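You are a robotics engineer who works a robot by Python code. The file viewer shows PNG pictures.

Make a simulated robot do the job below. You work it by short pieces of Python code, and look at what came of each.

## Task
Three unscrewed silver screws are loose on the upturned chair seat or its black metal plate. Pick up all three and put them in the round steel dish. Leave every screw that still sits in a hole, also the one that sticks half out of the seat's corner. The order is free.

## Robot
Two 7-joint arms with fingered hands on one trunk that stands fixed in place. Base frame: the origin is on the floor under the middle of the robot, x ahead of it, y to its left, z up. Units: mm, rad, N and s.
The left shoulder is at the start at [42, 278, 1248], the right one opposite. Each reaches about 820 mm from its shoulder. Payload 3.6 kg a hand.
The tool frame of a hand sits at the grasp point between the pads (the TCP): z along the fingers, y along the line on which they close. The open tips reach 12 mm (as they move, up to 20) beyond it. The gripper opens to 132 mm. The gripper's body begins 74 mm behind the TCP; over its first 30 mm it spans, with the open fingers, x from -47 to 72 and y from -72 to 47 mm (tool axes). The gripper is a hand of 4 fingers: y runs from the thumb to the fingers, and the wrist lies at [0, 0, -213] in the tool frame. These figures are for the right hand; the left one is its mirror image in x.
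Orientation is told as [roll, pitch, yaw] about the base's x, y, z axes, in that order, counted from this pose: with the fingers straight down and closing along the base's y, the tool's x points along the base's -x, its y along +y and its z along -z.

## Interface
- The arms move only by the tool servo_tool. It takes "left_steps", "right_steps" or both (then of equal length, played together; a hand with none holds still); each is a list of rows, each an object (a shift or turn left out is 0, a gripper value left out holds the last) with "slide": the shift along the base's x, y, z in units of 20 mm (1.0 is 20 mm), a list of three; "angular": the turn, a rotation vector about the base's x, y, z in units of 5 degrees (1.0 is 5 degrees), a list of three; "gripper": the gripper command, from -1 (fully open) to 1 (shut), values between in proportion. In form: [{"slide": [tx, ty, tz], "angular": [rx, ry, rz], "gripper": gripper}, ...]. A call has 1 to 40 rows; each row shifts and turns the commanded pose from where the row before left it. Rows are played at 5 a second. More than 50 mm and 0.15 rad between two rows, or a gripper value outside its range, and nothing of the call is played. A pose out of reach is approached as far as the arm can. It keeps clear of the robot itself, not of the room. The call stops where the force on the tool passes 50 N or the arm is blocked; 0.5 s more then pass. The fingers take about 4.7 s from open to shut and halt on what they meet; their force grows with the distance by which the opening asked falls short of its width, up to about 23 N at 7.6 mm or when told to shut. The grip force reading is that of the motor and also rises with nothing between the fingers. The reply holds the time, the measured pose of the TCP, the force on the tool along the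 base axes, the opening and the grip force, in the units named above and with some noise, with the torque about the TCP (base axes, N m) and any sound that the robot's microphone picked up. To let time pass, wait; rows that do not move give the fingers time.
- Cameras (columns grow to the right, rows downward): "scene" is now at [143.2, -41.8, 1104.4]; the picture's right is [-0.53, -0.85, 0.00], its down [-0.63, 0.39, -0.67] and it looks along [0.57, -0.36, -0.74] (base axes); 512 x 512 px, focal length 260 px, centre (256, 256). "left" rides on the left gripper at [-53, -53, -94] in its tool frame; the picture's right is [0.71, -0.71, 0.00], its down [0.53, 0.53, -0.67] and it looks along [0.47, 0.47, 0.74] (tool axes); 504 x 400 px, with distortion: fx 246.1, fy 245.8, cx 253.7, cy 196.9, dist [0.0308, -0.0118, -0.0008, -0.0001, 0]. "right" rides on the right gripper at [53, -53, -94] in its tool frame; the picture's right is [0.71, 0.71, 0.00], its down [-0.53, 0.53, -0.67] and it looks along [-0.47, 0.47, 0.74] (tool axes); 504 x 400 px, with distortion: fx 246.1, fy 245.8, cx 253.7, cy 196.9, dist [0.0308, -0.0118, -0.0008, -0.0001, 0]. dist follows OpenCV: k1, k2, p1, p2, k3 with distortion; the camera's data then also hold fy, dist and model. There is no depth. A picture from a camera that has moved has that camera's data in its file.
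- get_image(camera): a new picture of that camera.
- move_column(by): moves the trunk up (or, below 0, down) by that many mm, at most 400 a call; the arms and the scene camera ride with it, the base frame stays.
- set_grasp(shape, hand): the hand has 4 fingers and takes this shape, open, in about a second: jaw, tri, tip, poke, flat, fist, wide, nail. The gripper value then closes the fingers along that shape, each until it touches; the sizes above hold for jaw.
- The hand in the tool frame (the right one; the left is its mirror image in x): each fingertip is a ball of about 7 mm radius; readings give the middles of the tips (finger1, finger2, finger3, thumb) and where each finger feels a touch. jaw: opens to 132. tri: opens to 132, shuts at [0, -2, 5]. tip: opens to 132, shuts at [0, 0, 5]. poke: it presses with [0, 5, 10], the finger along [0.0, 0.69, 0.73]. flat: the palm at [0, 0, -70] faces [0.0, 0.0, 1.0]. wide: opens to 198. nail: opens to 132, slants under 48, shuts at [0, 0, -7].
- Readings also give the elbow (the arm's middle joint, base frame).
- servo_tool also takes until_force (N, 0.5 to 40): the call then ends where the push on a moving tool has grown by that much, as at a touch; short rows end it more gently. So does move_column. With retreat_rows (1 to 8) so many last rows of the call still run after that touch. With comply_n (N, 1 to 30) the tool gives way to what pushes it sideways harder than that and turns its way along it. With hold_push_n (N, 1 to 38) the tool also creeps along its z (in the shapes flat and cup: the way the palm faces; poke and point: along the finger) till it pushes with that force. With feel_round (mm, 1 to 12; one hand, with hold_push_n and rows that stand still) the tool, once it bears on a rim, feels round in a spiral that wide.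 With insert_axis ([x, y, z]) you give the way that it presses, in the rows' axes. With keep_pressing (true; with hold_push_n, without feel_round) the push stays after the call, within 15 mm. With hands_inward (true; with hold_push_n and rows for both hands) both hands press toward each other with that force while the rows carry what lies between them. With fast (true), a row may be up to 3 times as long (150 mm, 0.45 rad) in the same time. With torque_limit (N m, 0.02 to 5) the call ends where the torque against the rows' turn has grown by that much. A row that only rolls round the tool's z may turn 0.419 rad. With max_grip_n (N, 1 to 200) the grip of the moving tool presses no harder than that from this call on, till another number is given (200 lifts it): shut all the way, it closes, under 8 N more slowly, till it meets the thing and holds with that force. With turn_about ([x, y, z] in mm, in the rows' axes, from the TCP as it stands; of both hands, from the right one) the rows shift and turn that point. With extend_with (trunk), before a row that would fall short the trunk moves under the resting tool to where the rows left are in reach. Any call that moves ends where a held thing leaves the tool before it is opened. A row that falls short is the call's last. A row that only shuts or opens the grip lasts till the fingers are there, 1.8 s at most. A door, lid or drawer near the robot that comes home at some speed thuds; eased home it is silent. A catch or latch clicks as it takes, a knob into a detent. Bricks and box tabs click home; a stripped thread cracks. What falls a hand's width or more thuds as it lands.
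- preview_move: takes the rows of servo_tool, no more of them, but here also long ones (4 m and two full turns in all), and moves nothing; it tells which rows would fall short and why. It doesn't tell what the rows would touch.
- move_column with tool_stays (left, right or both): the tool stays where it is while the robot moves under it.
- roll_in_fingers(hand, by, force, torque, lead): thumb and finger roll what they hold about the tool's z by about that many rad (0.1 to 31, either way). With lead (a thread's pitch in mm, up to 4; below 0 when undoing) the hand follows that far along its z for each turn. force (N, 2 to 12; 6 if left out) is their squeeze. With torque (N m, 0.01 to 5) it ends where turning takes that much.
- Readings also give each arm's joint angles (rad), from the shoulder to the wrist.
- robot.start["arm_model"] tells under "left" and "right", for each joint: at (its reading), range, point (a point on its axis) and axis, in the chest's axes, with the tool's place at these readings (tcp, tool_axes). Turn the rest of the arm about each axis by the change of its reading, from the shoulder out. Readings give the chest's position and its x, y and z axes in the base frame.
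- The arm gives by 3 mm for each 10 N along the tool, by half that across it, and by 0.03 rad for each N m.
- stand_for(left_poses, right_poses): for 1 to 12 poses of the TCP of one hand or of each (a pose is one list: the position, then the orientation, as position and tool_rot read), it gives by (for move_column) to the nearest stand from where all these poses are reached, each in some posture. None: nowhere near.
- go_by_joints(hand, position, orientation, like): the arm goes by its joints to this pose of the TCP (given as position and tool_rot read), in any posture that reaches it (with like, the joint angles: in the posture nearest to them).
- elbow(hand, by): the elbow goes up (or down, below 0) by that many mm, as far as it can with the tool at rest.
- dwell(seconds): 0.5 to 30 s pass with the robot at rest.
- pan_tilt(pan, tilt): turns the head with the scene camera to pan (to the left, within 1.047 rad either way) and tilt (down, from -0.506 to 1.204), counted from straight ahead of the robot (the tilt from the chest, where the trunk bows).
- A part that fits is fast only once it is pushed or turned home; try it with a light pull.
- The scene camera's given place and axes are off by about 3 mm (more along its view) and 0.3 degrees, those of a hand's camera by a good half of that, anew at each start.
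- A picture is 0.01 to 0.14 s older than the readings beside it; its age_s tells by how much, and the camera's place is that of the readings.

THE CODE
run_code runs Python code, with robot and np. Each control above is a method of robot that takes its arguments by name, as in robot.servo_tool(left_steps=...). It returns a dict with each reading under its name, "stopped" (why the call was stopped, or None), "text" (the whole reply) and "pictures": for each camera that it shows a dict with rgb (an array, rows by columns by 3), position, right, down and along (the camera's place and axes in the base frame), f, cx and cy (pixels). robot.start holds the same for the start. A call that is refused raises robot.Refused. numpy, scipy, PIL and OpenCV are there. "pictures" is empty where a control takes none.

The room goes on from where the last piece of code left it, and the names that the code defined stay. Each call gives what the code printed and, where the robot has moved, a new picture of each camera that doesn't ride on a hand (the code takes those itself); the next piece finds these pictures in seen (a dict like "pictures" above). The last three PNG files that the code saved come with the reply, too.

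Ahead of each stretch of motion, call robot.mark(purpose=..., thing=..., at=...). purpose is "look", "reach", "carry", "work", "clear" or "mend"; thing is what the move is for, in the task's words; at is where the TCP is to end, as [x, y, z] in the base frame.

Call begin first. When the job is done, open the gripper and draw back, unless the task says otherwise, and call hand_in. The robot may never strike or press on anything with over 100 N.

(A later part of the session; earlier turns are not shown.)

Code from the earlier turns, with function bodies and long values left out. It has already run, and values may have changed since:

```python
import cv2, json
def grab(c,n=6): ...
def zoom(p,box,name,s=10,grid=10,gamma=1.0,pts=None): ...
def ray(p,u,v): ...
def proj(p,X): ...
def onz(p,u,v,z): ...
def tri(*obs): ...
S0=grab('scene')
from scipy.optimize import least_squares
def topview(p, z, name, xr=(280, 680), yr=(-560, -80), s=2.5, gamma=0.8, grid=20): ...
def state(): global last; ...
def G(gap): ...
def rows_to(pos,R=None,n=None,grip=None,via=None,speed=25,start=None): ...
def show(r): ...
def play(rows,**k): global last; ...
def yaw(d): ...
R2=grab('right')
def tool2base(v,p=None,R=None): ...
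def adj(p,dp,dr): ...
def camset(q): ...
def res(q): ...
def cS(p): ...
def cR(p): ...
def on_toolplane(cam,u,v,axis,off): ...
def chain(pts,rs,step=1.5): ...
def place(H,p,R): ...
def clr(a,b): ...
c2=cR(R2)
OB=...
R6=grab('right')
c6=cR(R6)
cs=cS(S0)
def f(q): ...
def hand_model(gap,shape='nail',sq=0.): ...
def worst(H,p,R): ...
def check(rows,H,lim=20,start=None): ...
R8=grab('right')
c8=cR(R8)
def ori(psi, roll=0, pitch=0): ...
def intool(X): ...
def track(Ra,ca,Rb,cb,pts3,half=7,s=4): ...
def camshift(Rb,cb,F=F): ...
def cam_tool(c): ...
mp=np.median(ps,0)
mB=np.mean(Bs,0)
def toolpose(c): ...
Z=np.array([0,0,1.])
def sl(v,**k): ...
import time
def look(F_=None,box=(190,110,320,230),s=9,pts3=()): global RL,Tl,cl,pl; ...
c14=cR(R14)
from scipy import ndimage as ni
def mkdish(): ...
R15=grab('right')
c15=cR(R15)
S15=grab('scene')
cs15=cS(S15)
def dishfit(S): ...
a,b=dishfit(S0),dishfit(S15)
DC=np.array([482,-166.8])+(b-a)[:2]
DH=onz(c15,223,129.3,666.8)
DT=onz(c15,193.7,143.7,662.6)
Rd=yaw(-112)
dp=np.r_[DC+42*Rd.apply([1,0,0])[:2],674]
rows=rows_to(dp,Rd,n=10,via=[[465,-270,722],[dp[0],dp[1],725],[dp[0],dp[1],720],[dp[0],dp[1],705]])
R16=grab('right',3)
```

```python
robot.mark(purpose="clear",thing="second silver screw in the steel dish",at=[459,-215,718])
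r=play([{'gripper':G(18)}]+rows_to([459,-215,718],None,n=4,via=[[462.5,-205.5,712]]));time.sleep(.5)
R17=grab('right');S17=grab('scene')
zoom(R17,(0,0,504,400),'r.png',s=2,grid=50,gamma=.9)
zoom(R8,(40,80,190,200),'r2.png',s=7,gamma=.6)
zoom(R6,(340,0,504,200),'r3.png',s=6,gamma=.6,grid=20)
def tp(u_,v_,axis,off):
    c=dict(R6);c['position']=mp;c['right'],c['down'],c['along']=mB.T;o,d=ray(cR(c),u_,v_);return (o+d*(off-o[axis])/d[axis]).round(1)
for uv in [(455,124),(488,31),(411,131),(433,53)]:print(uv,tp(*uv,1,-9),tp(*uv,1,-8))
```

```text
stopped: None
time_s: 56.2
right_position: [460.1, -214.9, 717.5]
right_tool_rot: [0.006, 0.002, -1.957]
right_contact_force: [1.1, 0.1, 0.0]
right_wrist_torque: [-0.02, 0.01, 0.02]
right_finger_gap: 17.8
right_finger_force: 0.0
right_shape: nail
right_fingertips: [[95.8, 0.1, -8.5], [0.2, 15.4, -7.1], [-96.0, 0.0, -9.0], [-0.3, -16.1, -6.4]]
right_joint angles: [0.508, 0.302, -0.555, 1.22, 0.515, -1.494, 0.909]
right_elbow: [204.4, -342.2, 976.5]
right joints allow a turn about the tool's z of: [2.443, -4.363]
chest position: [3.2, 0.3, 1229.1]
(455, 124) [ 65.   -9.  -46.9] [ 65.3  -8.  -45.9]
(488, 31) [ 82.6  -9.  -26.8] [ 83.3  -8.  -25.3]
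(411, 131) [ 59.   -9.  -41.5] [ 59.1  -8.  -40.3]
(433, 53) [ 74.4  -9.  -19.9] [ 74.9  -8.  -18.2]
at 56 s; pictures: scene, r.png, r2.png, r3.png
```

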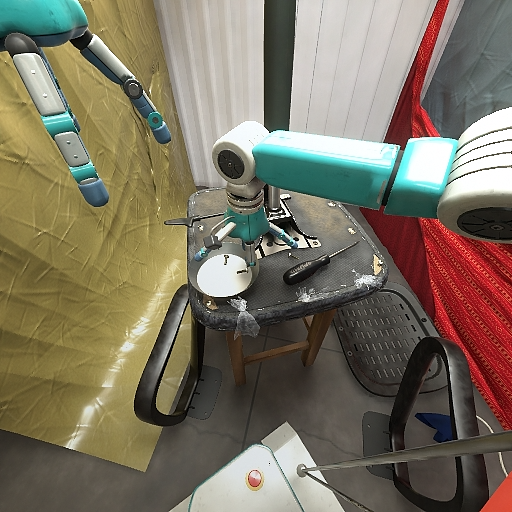

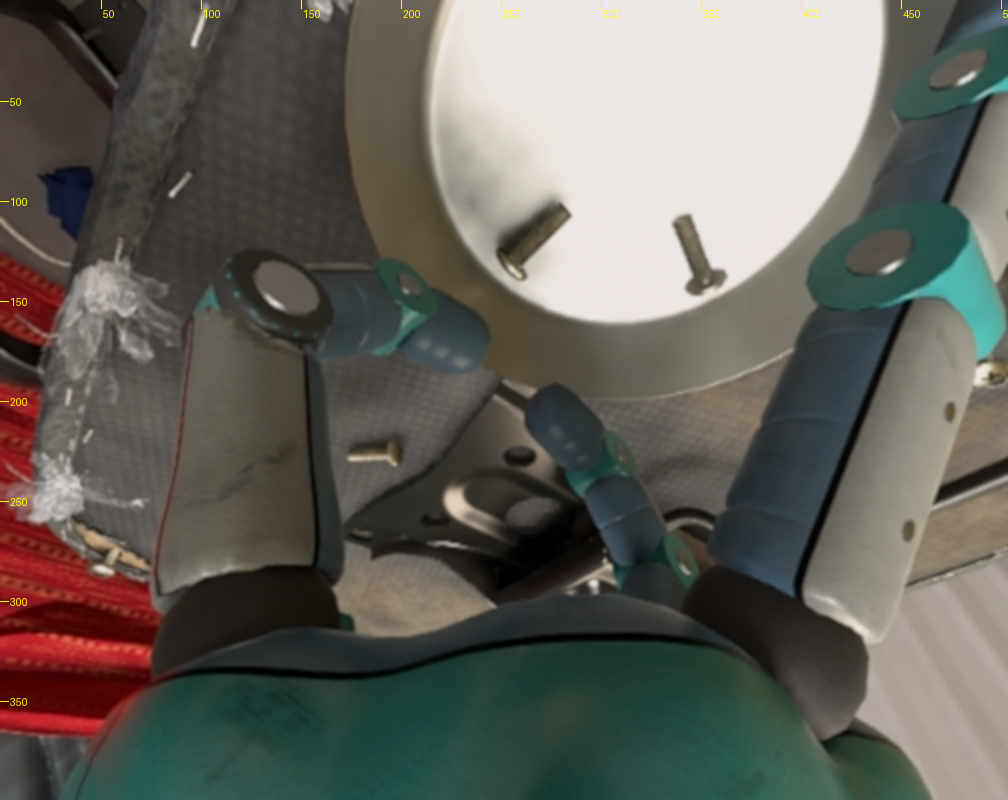

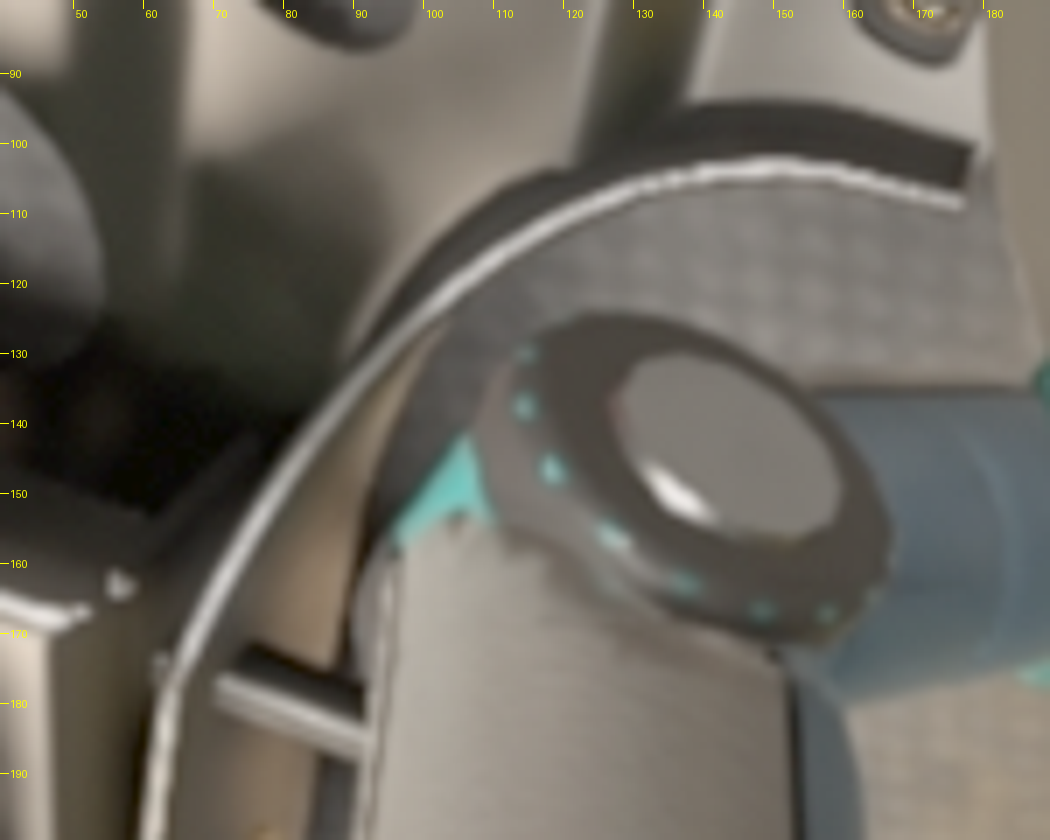

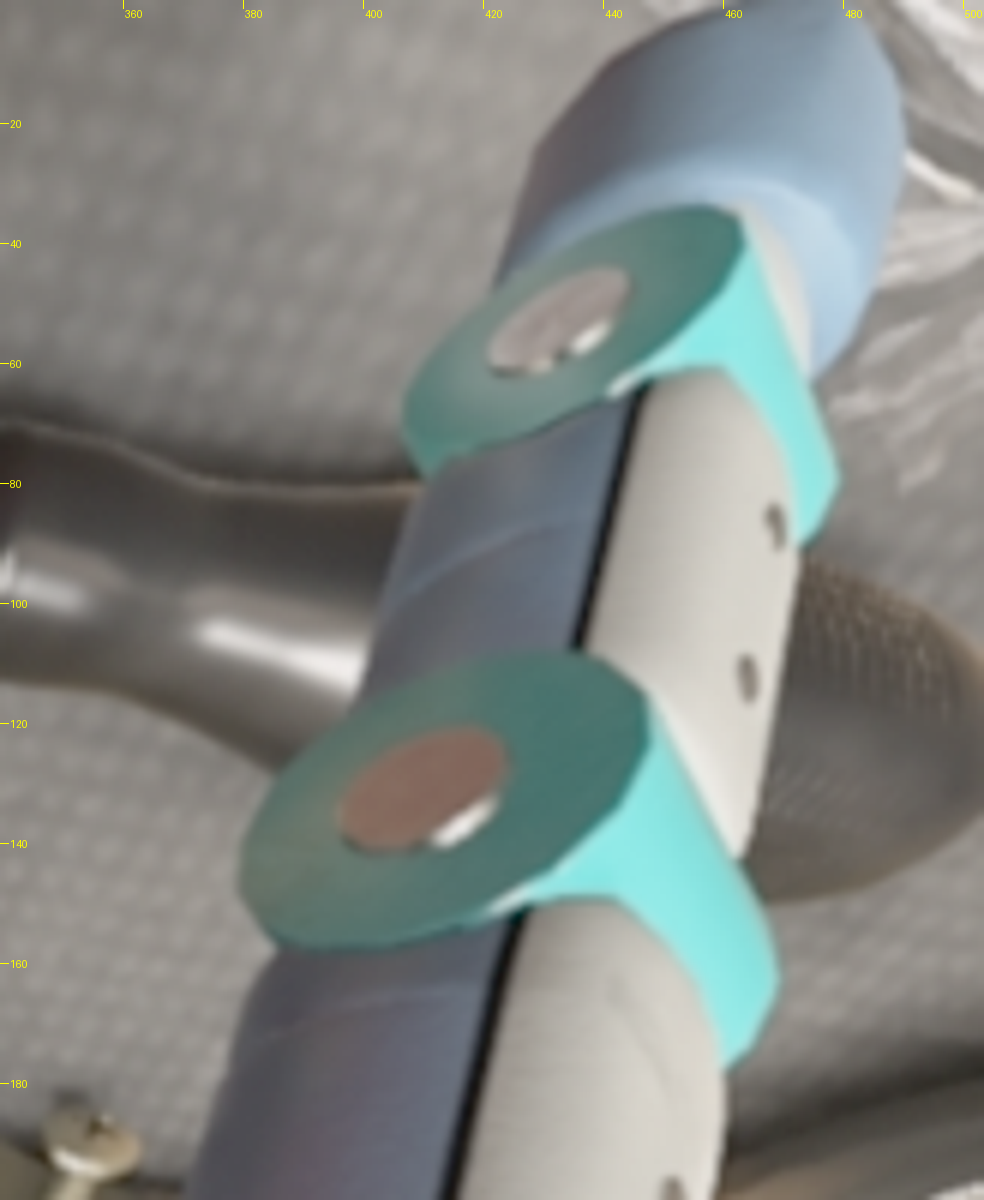

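```python
c17=cR(R17)
w8=np.array([(177,108.5),(163,104.7),(150,103),(135,105),(122,109.5),(108,118),(95,130),(83,144),(73,159),(65,174),(62,190)],float)
w8d=np.vstack([np.linspace(a,b,30) for a,b in zip(w8[:-1],w8[1:])])
wall=[]
for c,L in((c2,[(381,217.7),(372,223),(361,231.5),(351,240)]),(c6,[(357,233.7),(340,239.5),(323,249)])):
    for uv in L:
        zs=np.arange(664,705,.25);e=[np.linalg.norm(w8d-proj(c8,onz(c,*uv,z)),axis=1).min() for z in zs];k=int(np.argmin(e));wall.append(onz(c,*uv,zs[k]));print(wall[-1].round(1),round(e[k],1))
print(onz(c8,177,108.5,667),onz(c8,150,103,667),onz(c8,122,109.5,669),'base',onz(c8,118,103.5,665),onz(c8,100,115,665),onz(c8,89,130,665))
print('housing L',tri((c8,47,168),(cs,262,221)),onz(c8,47,168,697.5))
print('D',tri((c15,223,129.3),(c17,198.5,226.5)),tri((c15,193.7,143.7),(c17,174,227)))
for uv in [(325,54),(340,54),(355,53),(370,51),(385,47),(400,43),(420,38),(440,36)]:
    o,d=ray(c2,*uv);A0=np.array([389,0,677.5]);n=np.cross(d,[0,1,0]);n/=np.linalg.norm(n);t=((A0-o)[[0,2]]@d[[0,2]])/(d[[0,2]]@d[[0,2]]);print('y',round((o+t*d)[1]),'r',round(abs((A0-o)@n),1))
for uv in [(325,96),(340,96),(355,95),(370,97),(385,100),(400,103),(420,105),(440,106)]:
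    o,d=ray(c2,*uv);A0=np.array([389,0,677.5]);n=np.cross(d,[0,1,0]);n/=np.linalg.norm(n);t=((A0-o)[[0,2]]@d[[0,2]])/(d[[0,2]]@d[[0,2]]);print('y',round((o+t*d)[1]),'r',round(abs((A0-o)@n),1))
zoom(R2,(300,20,470,120),'r.png',s=7,gamma=.7)
```

```text
[ 523.3 -290.4  664. ] 5.3
[ 530.9 -296.7  664. ] 4.2
[ 543.5 -304.2  664.2] 0.3
[ 554.9 -312.2  666.2] 0.1
[ 517.8 -285.   664. ] 6.7
[ 530.4 -297.5  664. ] 5.9
[ 549.1 -308.4  664.5] 0.1
[ 508.67 -246.29  667.  ] [ 509.044 -262.377  667.   ] [ 516.277 -278.586  669.   ] base [ 514.991 -282.236  665.   ] [ 525.52  -294.374  665.   ] [ 538.371 -303.377  665.   ]
housing L (array([ 531.9, -298.3,  715.8]), [0.1, 0.1]) [ 548.806 -313.371  697.5  ]
D (array([ 450.4, -317.5,  667.9]), [0.2, 0.2]) (array([ 431.2, -331.5,  663.6]), [0.3, 0.3])
y -372 r 10.6
y -363 r 10.3
y -355 r 10.6
y -347 r 11.3
y -340 r 12.9
y -332 r 14.5
y -323 r 16.4
y -313 r 17.0
y -369 r 10.8
y -360 r 11.0
y -352 r 10.7
y -343 r 12.0
y -334 r 13.9
y -325 r 15.7
y -314 r 17.2
y -302 r 18.0
at 56 s; pictures: r.png
```

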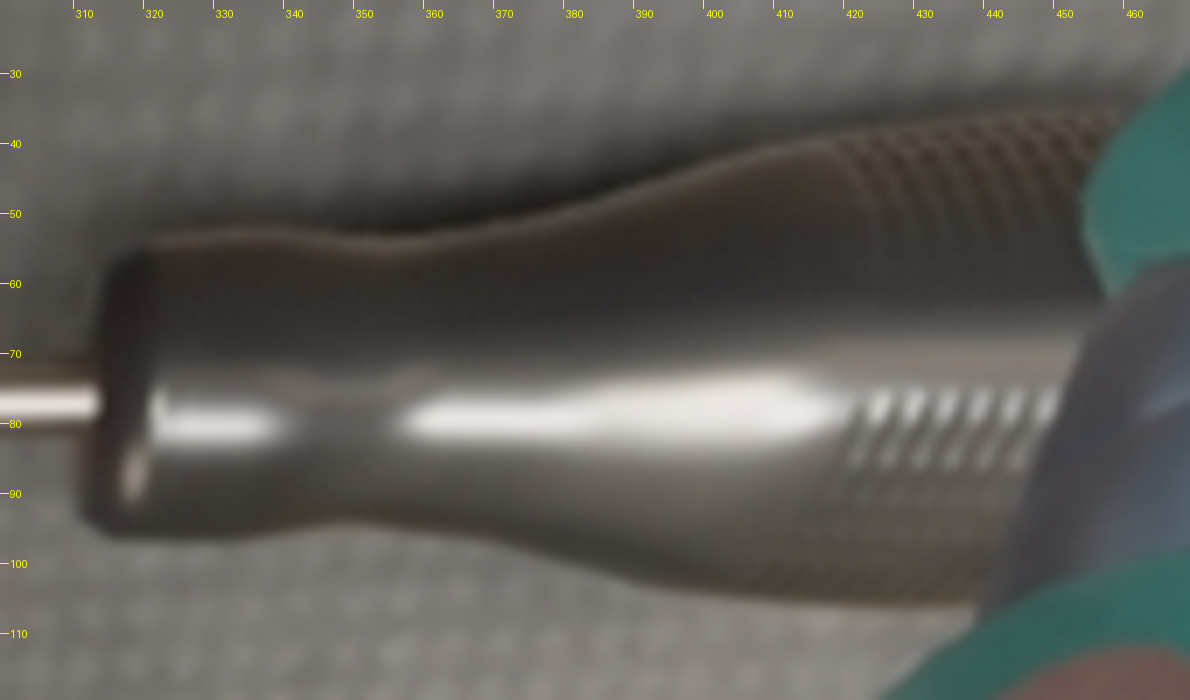

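```python
DH=np.array([449.6,-317.8,666.8]);DT=np.array([430.6,-331.7,662.6]);da=(DH-DT)*[1,1,0];da/=np.linalg.norm(da);dn=np.array([da[1],-da[0],0])
def hand_model(gap,shape='nail',sq=0.):
    h=gap/2+7;H={}
    for nm,sg in(('f2',1),('th',-1)):
        if shape=='nail':H[nm]=chain([(0,sg*h,-7),(0,sg*(h+17),-14.8),(0,sg*(h*.7+37.7),-37),(0,sg*35,-80)],[7,7.5,8.5,8.5],2)
        else:H[nm]=chain([(0,sg*h,5),(0,sg*(h+7),-12),(0,sg*(h*.7+30),-36),(0,sg*35,-80)],[7,7.5,8.5,8.5],2)
    for nm,sg in(('f1',1),('f3',-1)):
        H[nm]=chain([(sg*(95.7-9.3*sq),0,-9+8*sq),(sg*(82.8-8.3*sq),0,-26.3+6.8*sq),(sg*(65.1-6.1*sq),0,-46.6+5.6*sq),(sg*35,0,-80)],[7,7.5,8,8],2)
    return H
wl=np.array([(508.7,-246,667),(509,-262,667),(512,-271,668),(516.5,-279,669.5),(525,-290,675),(532,-295.5,679),(544.5,-302.5,686),(556,-309,692)])
wc=chain(wl,[1]*len(wl),2)
OBS={'handle':chain([(389,-370,677.5),(389,-352,677.5),(389,-343,677.5),(389,-325,677.5),(389,-310,677.5),(389,-285,677.5),(389,-273,677.5)],[11,10.7,12.2,16,17.6,17.6,14],2),
'shaft':OB['shaft'],'dish':OB['dish'],'housing':OB['housing'],
'wall':np.vstack([np.c_[wc[:,:2],662+(wc[:,2]-1-662)*t,wc[:,3]] for t in np.linspace(0,1,8)])}
def W(H,p,R):
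    Hh=place(H,p,R);return {(k,o):clr(Hh[k],OBS[o]) for k,o in[('f3','handle'),('th','handle'),('f1','wall'),('f1','housing')]},Hh
print('al lat psi | open: f3-handle th-handle f1-wall f1-housing | squeezed f3-handle | f1 tip')
for al in(-9,-12,-15):
  for lat in(0,4,8):
    for psi in(8,12,16,20,24,28,32):
        R=ori(psi-180,0,1.2);pp=DH+al*da+lat*dn;pp[2]=660.5
        w0,Hh=W(hand_model(16+2*lat,'nail',0),pp,R);w1,_=W(hand_model(0,'nail',1),pp+[0,0,5],R)
        if w0[('f1','wall')]>0.5:print(al,lat,psi,'|',np.round(list(w0.values()),1),'|',round(w1[('f3','handle')],1),'|',Hh['f1'][0,:3].round(),Hh['f3'][0,:3].round())
topview(c8,665,'t.png',xr=(470,580),yr=(-370,-240),s=8,grid=10,gamma=.5)
topview(c14,665,'t2.png',xr=(470,580),yr=(-370,-240),s=8,grid=10,gamma=.5)
topview(c2,660,'t3.png',xr=(330,450),yr=(-430,-290),s=7,grid=10,gamma=.6)
```

```text
al lat psi | open: f3-handle th-handle f1-wall f1-housing | squeezed f3-handle | f1 tip
-9 0 8 | [ 4.8 22.4  2.1 17.6] | -1.9 | [ 537. -310.  672.] [ 347. -336.  667.]
-9 0 32 | [ 0.   6.9  1.2 40. ] | -6.6 | [ 523. -273.  672.] [ 361. -374.  667.]
-9 4 8 | [ 3.7 24.3  3.8 14.9] | -3.0 | [ 539. -313.  672.] [ 350. -340.  667.]
-9 8 8 | [ 2.7 26.2  5.5 12.3] | -4.2 | [ 542. -316.  672.] [ 352. -343.  667.]
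-12 0 8 | [ 6.9 20.1  4.9 19.1] | 0.4 | [ 534. -312.  672.] [ 345. -338.  667.]
-12 4 8 | [ 5.8 21.9  6.5 16.4] | -0.8 | [ 537. -315.  672.] [ 347. -341.  667.]
-12 4 12 | [ 6.3 19.   1.4 18.7] | -0.4 | [ 536. -308.  672.] [ 349. -348.  667.]
-12 8 8 | [ 4.8 23.8  8.2 13.7] | -1.9 | [ 539. -318.  672.] [ 350. -345.  667.]
-12 8 12 | [ 5.2 20.6  3.  16.1] | -1.6 | [ 538. -311.  672.] [ 351. -351.  667.]
-15 0 8 | [ 9.  17.7  7.6 20.5] | 2.7 | [ 532. -313.  672.] [ 343. -340.  667.]
-15 0 12 | [ 9.4 15.   2.5 23. ] | 3.0 | [ 531. -307.  672.] [ 344. -347.  667.]
-15 4 8 | [ 8.  19.5  9.2 17.8] | 1.5 | [ 534. -317.  672.] [ 345. -343.  667.]
-15 4 12 | [ 8.4 16.6  4.1 20.2] | 1.9 | [ 533. -310.  672.] [ 346. -350.  667.]
-15 8 8 | [ 6.9 21.4 10.9 15.2] | 0.4 | [ 537. -320.  672.] [ 347. -346.  667.]
-15 8 12 | [ 7.3 18.2  5.7 17.5] | 0.6 | [ 536. -313.  672.] [ 348. -353.  667.]
-15 8 16 | [ 7.3 15.2  0.9 20.2] | 0.5 | [ 534. -307.  672.] [ 350. -360.  667.]
at 56 s; pictures: t.png, t2.png, t3.png
```

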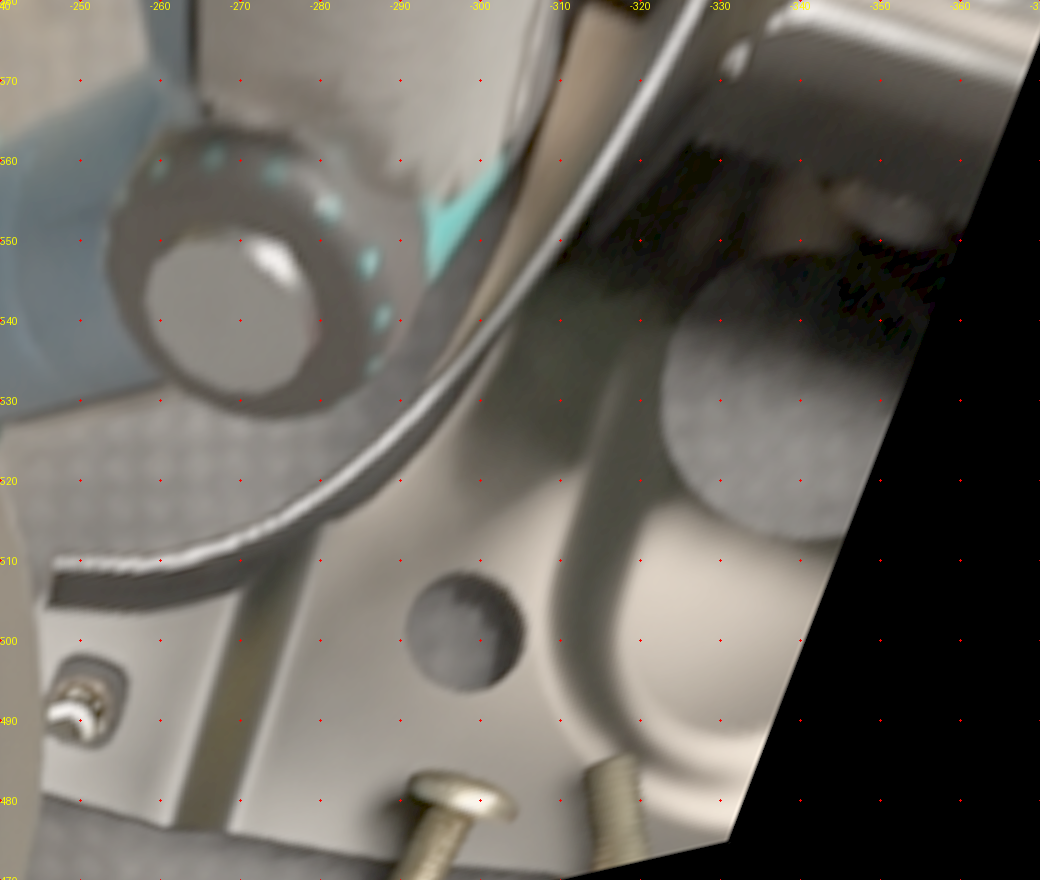

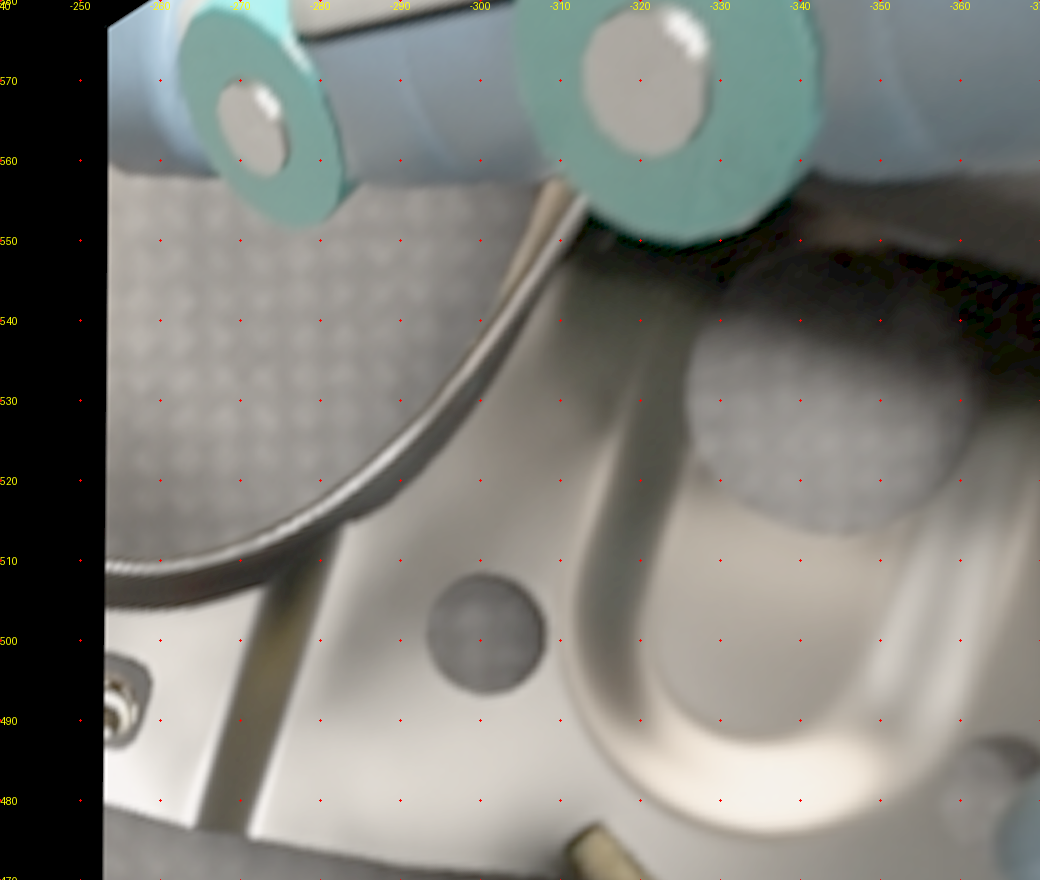

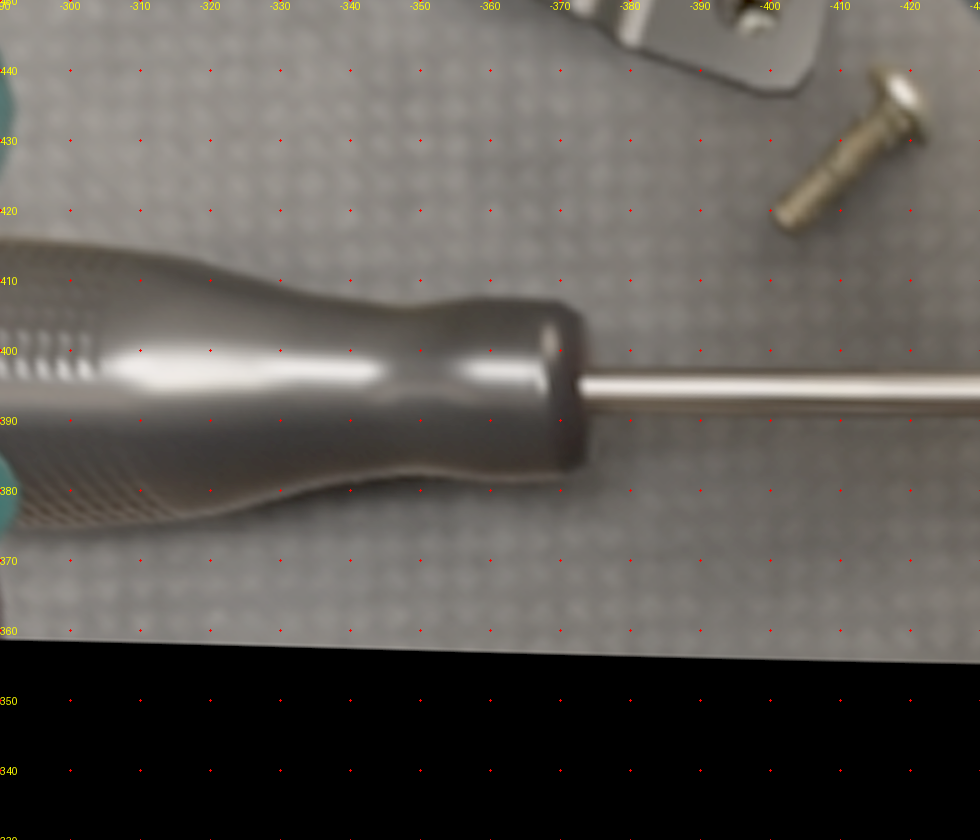

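```python
OB.update(OBS);OB.pop('D',None)
RD=ori(-170,0,1.2);pD=DH-13.5*da+1.5*dn;pD[2]=660.5;hv=pD+[0,0,22]
rows=rows_to(hv,RD,n=13,grip=G(22),via=[[445,-300,724],[hv[0],hv[1],725],[hv[0],hv[1],720],[hv[0],hv[1],712]])
# finish the turn before the descent
n=len(rows);rv=np.sum([x['angular'] for x in rows],0);w=np.array([.5,1,1.3,1.4,1.4,1.4,1.3,1,.5]+[0]*(n-9));w/=w.sum()
for x,k in zip(rows,w):x['angular']=(rv*k).tolist()
print(np.radians(5*np.linalg.norm(rv)*w.max()))
ck=check(rows,hand_model(22,'nail',0),15);print(ck)
assert min(v[0] for v in ck.values())>3
robot.mark(purpose="reach",thing="third loose silver screw, on the seat",at=hv.tolist())
r=play(rows);time.sleep(.6)
R18=grab('right');c18=cR(R18);S18=grab('scene')
zoom(R18,(0,0,504,400),'r.png',s=2,grid=50,gamma=.7)
zoom(R18,(190,110,320,230),'r2.png',s=9,gamma=.6,pts=[proj(c18,DH),proj(c18,DT)])
zoom(S18,(230,200,360,310),'s.png',s=9,gamma=.7)
print(toolpose(R18)[0],pD)
```

```text
0.14430992183223806
{('f1', 'housing'): (8.3, array([ 440., -327.,  688.])), ('f1', 'wall'): (7.9, array([ 440., -327.,  683.]))}
stopped: None
time_s: 59.2
right_position: [437.9, -326.6, 683.4]
right_tool_rot: [-0.006, 0.019, -2.96]
right_contact_force: [-0.9, -0.3, -0.1]
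right_wrist_torque: [0.0, 0.01, -0.01]
right_finger_gap: 21.0
right_finger_force: 0.0
right_shape: nail
right_fingertips: [[95.8, 0.1, -8.5], [0.2, 16.7, -6.5], [-96.0, 0.0, -9.0], [-0.3, -18.2, -6.2]]
right_joint angles: [0.332, 0.332, -0.237, 1.204, 0.403, -1.433, 1.576]
right_elbow: [154.9, -368.9, 959.2]
right joints allow a turn about the tool's z of: [1.92, -5.061]
chest position: [3.1, 0.2, 1229.2]
[ 439.448 -327.006  683.016] [ 439.59  -326.982  660.5  ]
at 59 s; pictures: scene, r.png, r2.png, s.png
```

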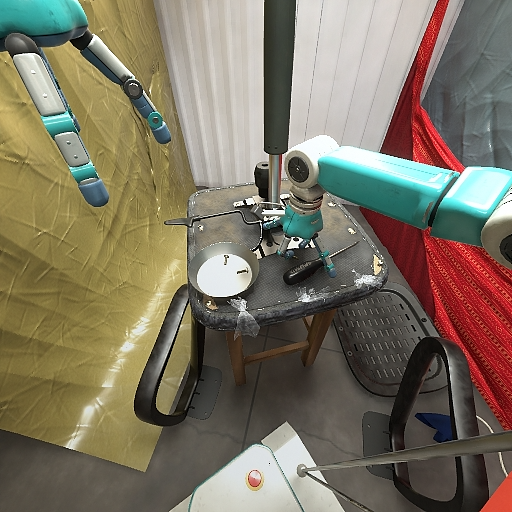

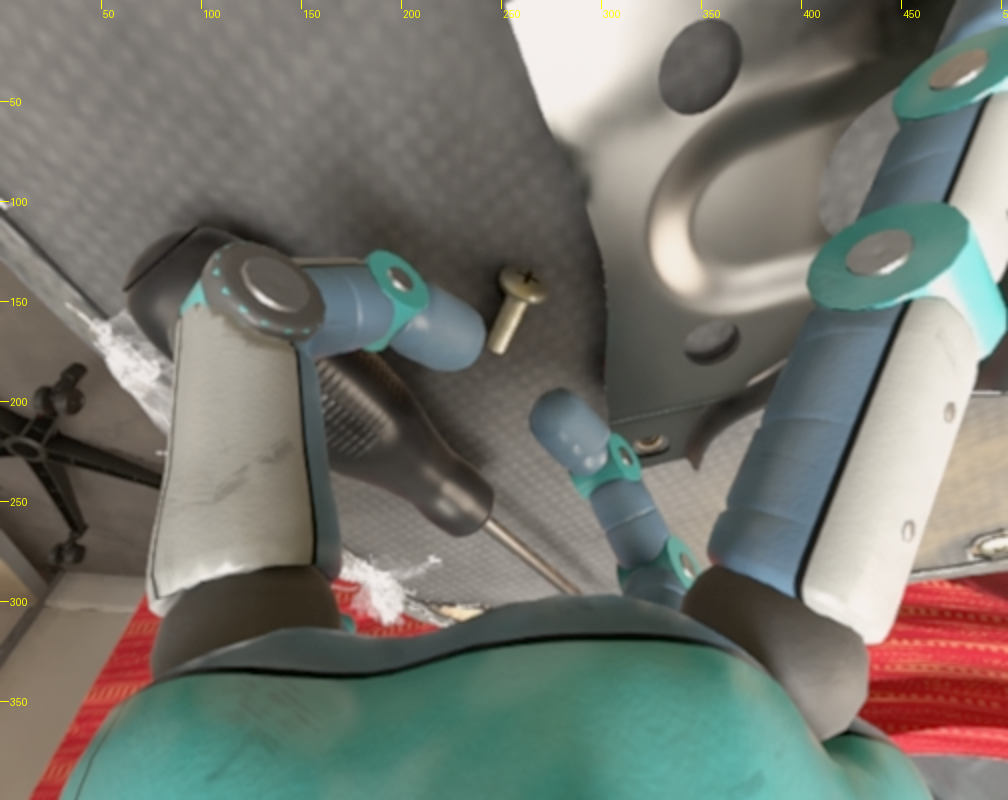

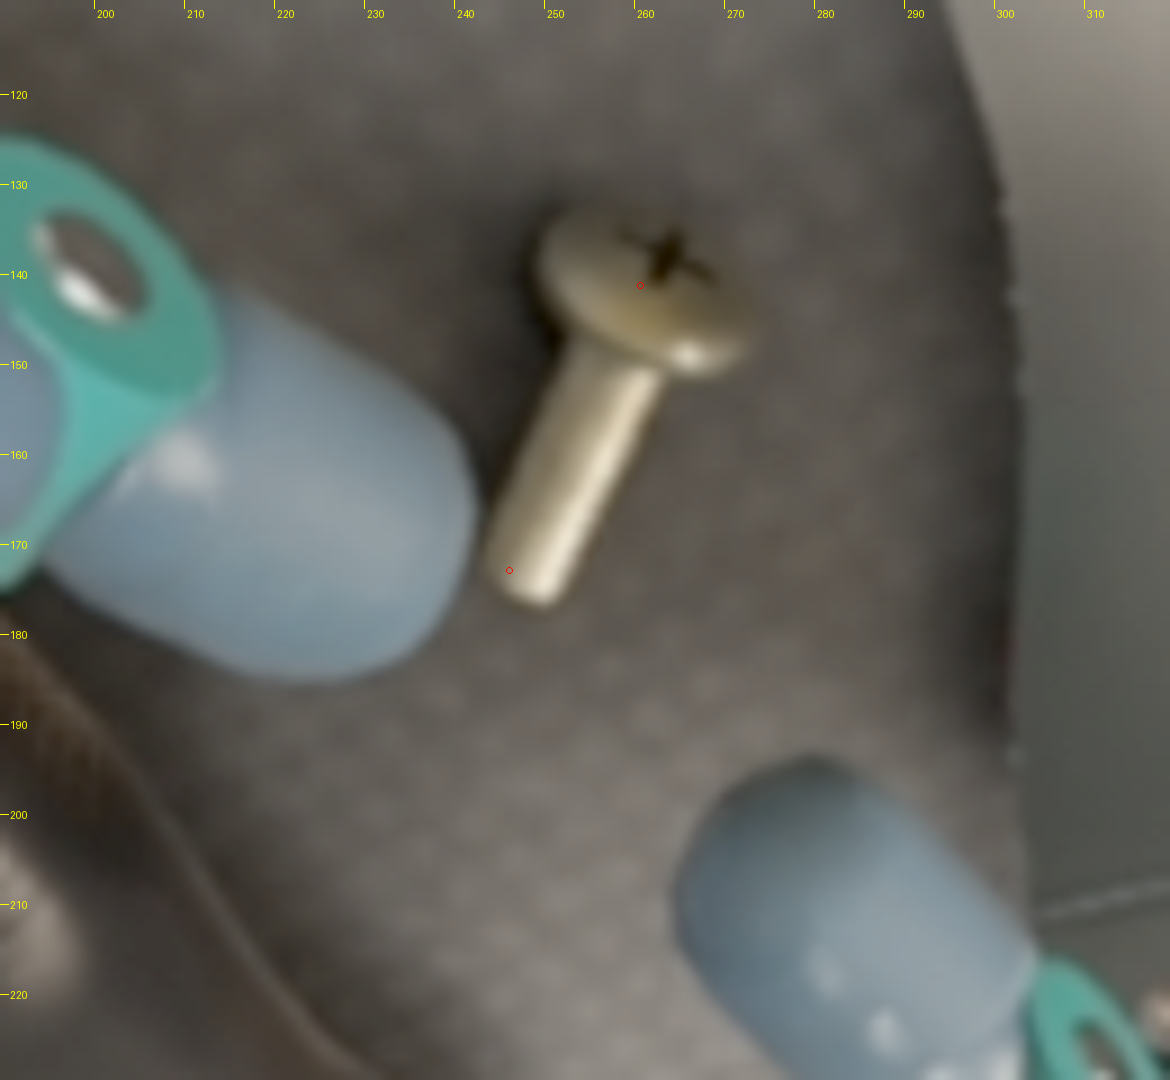

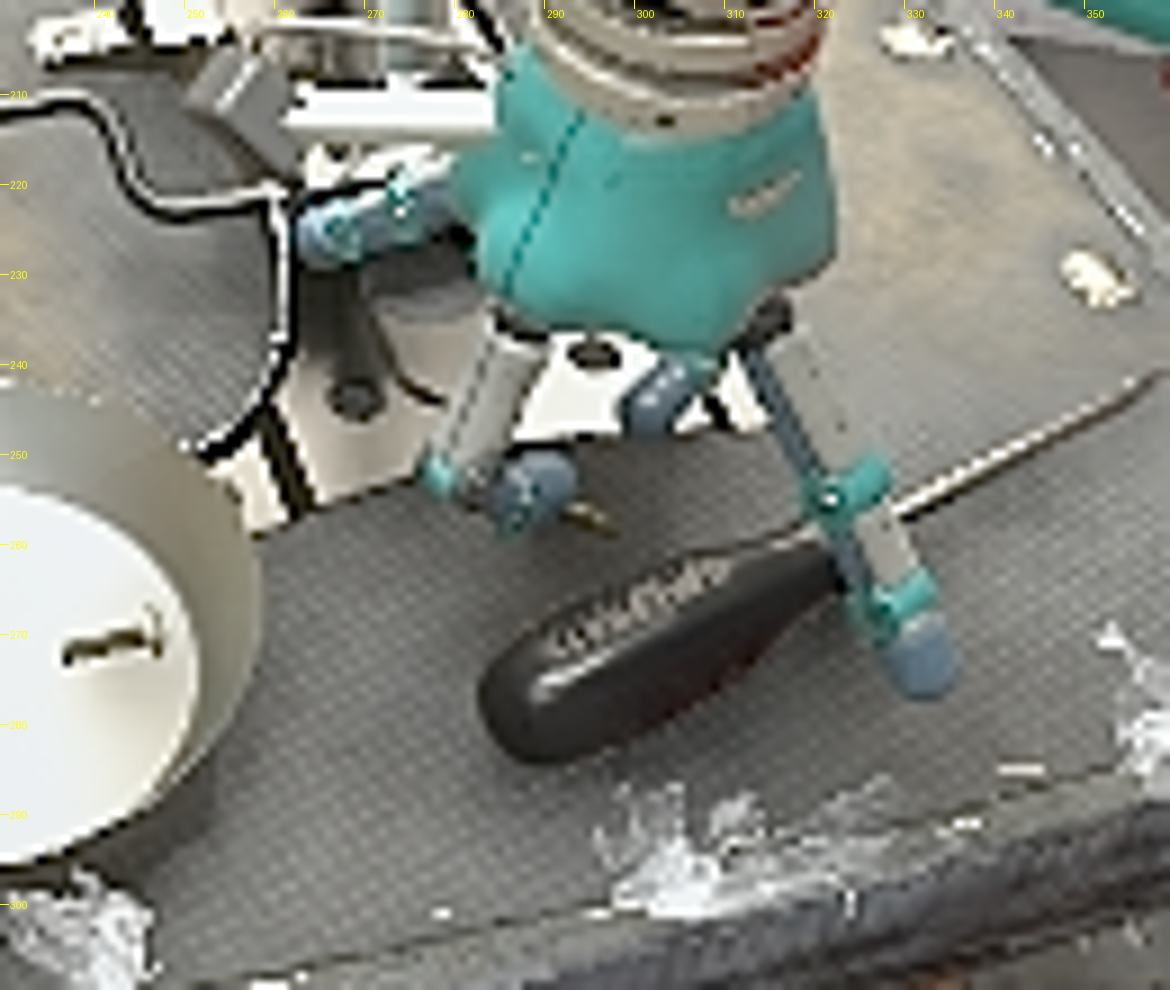

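```python
robot.mark(purpose="reach",thing="third loose silver screw, on the seat",at=pD.tolist())
rows=[sl([.1,-.1,-d]) for d in(4,5,5,3,2)]+[sl(-Z)]*8
r=play(rows,until_force=3);time.sleep(.3)
R19=grab('right',4);c19=cR(R19);S19=grab('scene')
zoom(R19,(0,0,504,400),'r.png',s=2,grid=50,gamma=.7)
zoom(R19,(190,110,320,230),'r2.png',s=9,gamma=.6,pts=[proj(c19,DH),proj(c19,DT)])
zoom(S19,(230,200,360,310),'s.png',s=9,gamma=.7)
p,T=toolpose(R19);print(p,T.T@(DH-p),T.T@(DT-p))
```

```text
stopped: stopped in row 12 (right hand): the force on the tool changed by as much as was asked; the commanded pose now lies on the row's line, as far along as the tool got
time_s: 62.2
right_position: [440.1, -326.0, 659.6]
right_tool_rot: [-0.006, 0.028, -2.962]
right_contact_force: [-0.3, 0.2, 2.7]
right_wrist_torque: [0.01, -0.14, -0.04]
right_finger_gap: 22.0
right_finger_force: 0.0
right_shape: nail
right_fingertips: [[97.1, -0.2, -9.7], [0.2, 16.7, -6.5], [-96.0, 0.0, -9.0], [-0.3, -18.2, -6.2]]
right_touch: [[97.1, 0.0, -4.7], [-0.3, 16.6, -0.3], -, -]
right_joint angles: [0.346, 0.311, -0.241, 1.098, 0.394, -1.34, 1.552]
right_elbow: [160.3, -362.1, 960.1]
right joints allow a turn about the tool's z of: [1.92, -5.061]
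chest position: [3.0, 0.3, 1229.2]
stopped in row 12 (right hand): the force on the tool changed by as much as was asked; the commanded pose now lies on the row's line, as far along as the tool got
[ 441.289 -328.065  658.505] [10.262 -8.637 -7.959] [-11.052   1.611  -4.415]
at 62 s; pictures: scene, r.png, r2.png, s.png
```

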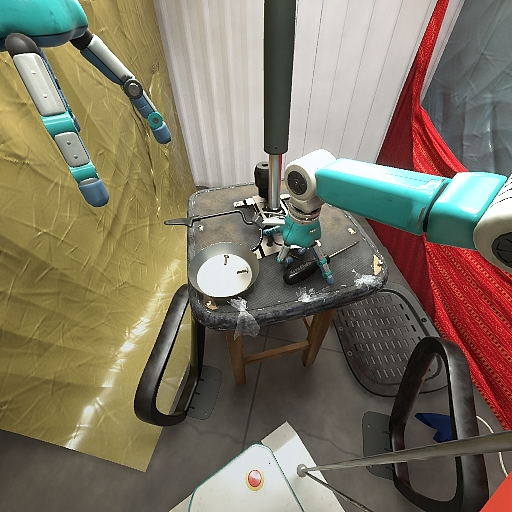

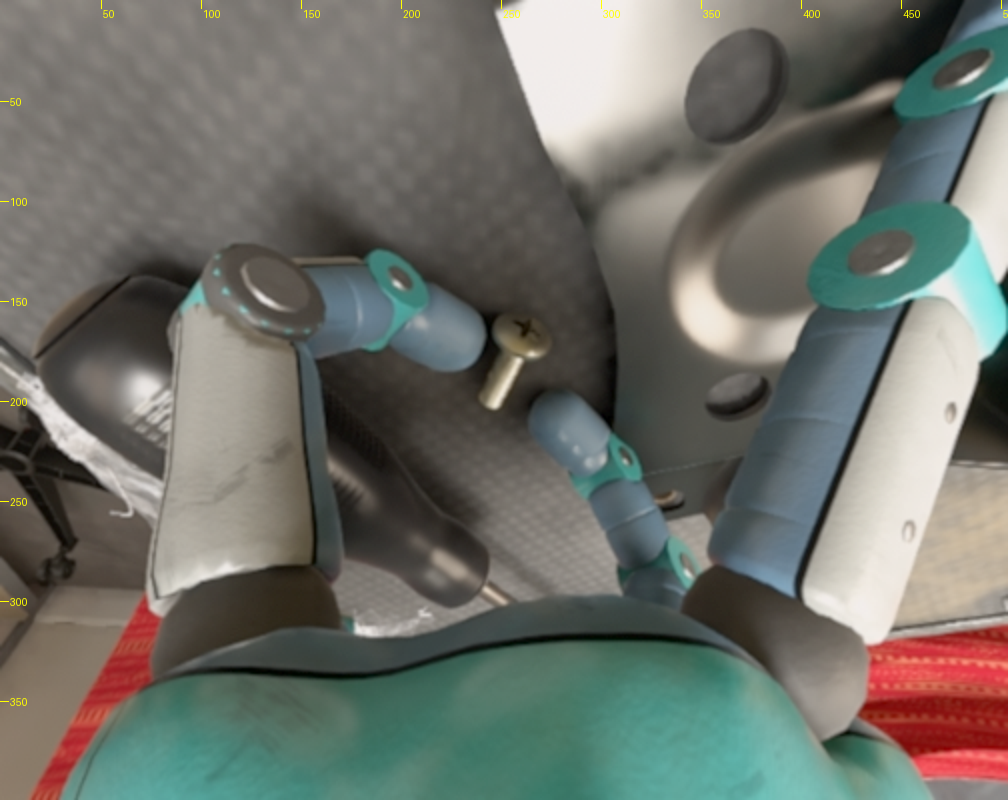

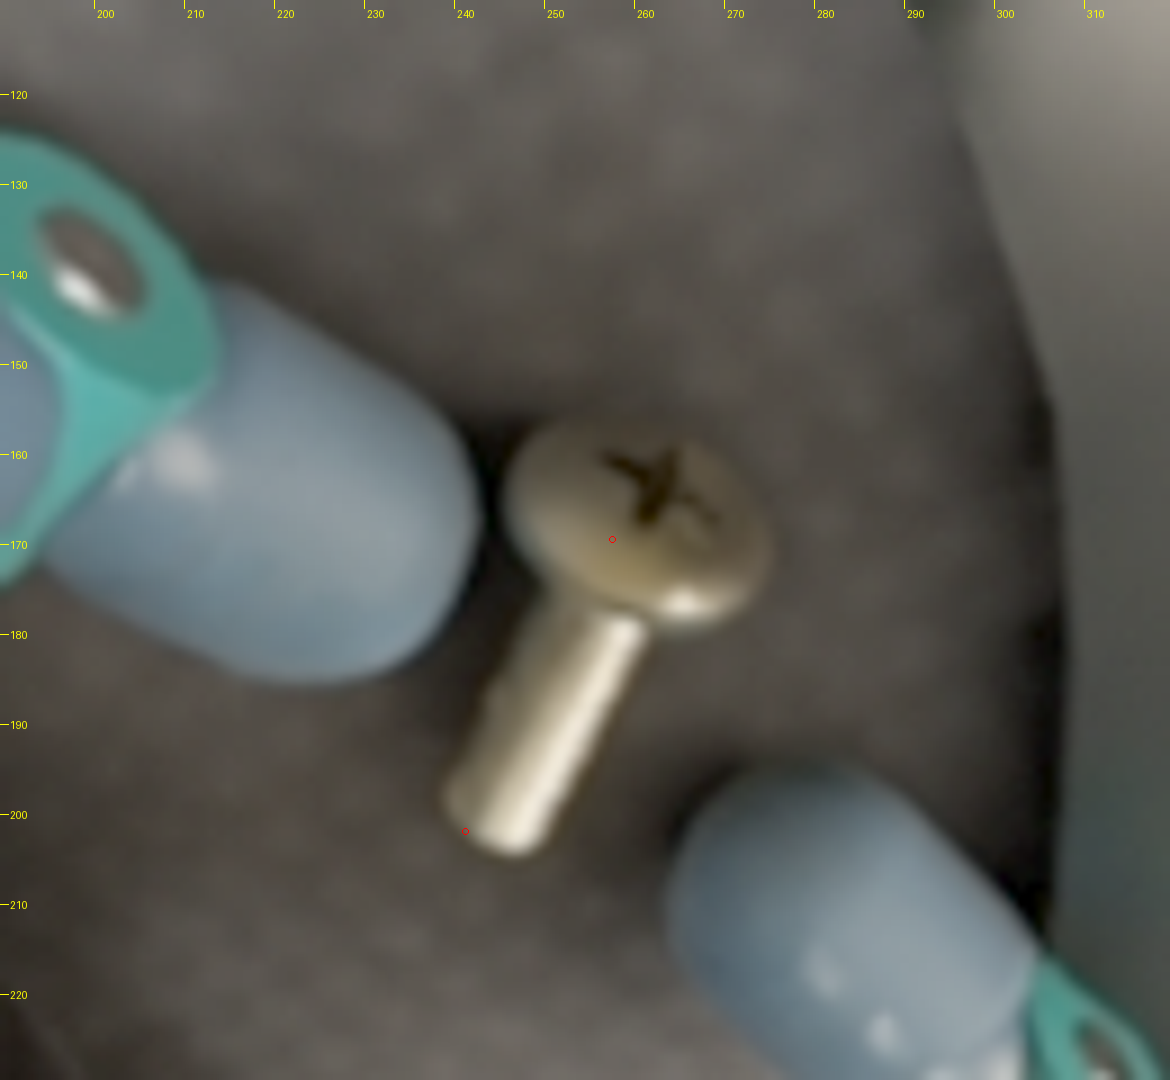

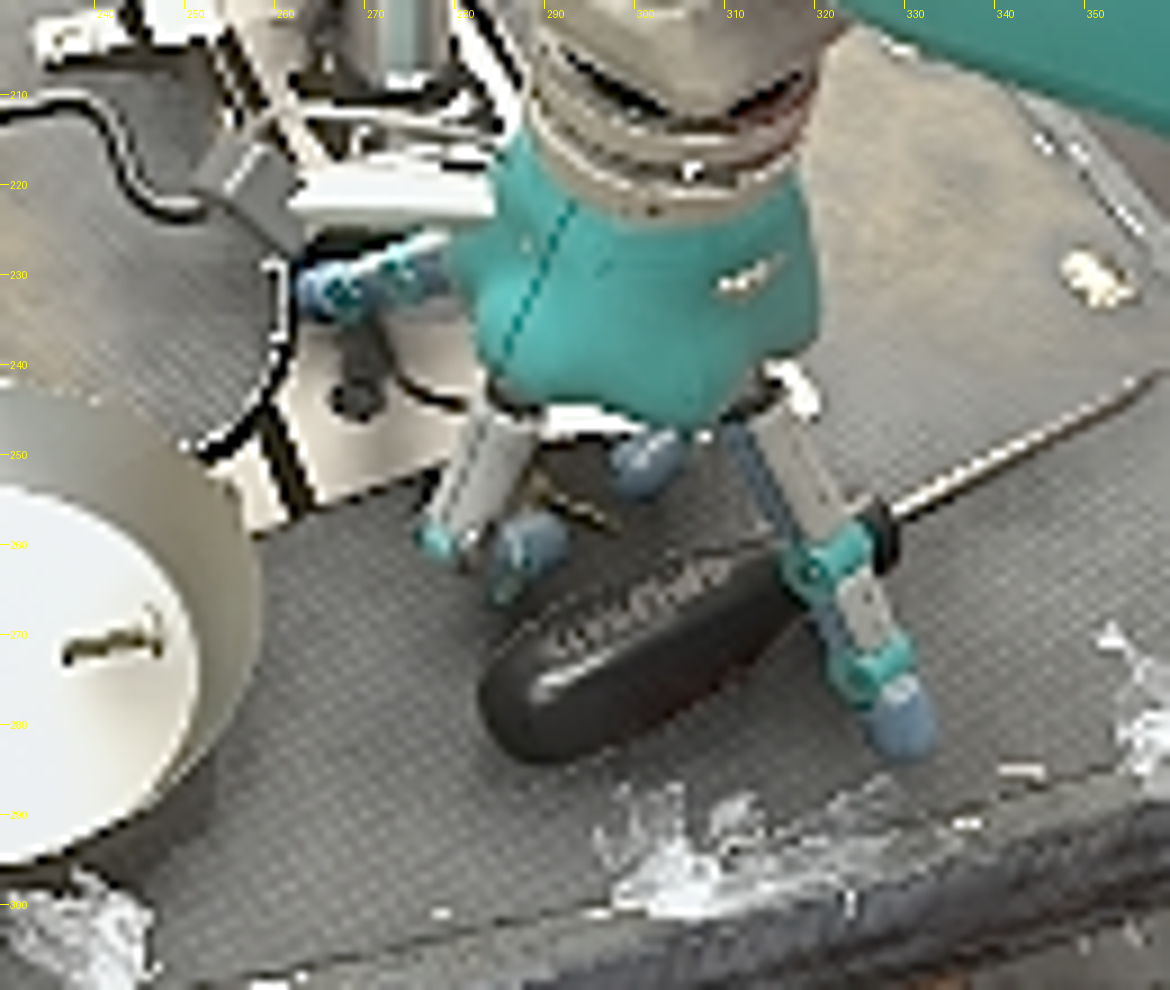

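```python
r=play([{'gripper':1.0},{}],max_grip_n=4.5,hold_push_n=5);time.sleep(.3)
RL=grab('right',4);SL=grab('scene')
zoom(RL,(190,110,320,230),'r2.png',s=9,gamma=.6)
zoom(SL,(230,200,360,310),'s.png',s=9,gamma=.7)
```

```text
stopped: None
time_s: 63.8
right_position: [440.6, -325.9, 659.8]
right_tool_rot: [-0.005, 0.027, -2.961]
right_contact_force: [0.0, 0.4, 5.5]
right_mean force: [-0.24, -0.49, 4.96]
right_wrist_torque: [0.01, -0.13, -0.01]
right_finger_gap: 2.8
right_finger_force: 4.5
right_shape: nail
right_fingertips: [[96.4, -0.7, -8.5], [0.0, 7.0, -7.7], [-94.4, -0.2, -8.2], [0.2, -6.7, -7.8]]
right_touch: [[96.0, 0.8, -4.0], [0.1, 3.0, -5.7], [-95.7, -0.3, -2.7], [1.0, -2.4, -6.3]]
right_joint angles: [0.349, 0.311, -0.239, 1.094, 0.394, -1.34, 1.55]
right_elbow: [163.5, -362.2, 959.8]
right joints allow a turn about the tool's z of: [1.92, -5.061]
chest position: [2.7, 0.5, 1229.2]
at 64 s; pictures: scene, r2.png, s.png
```

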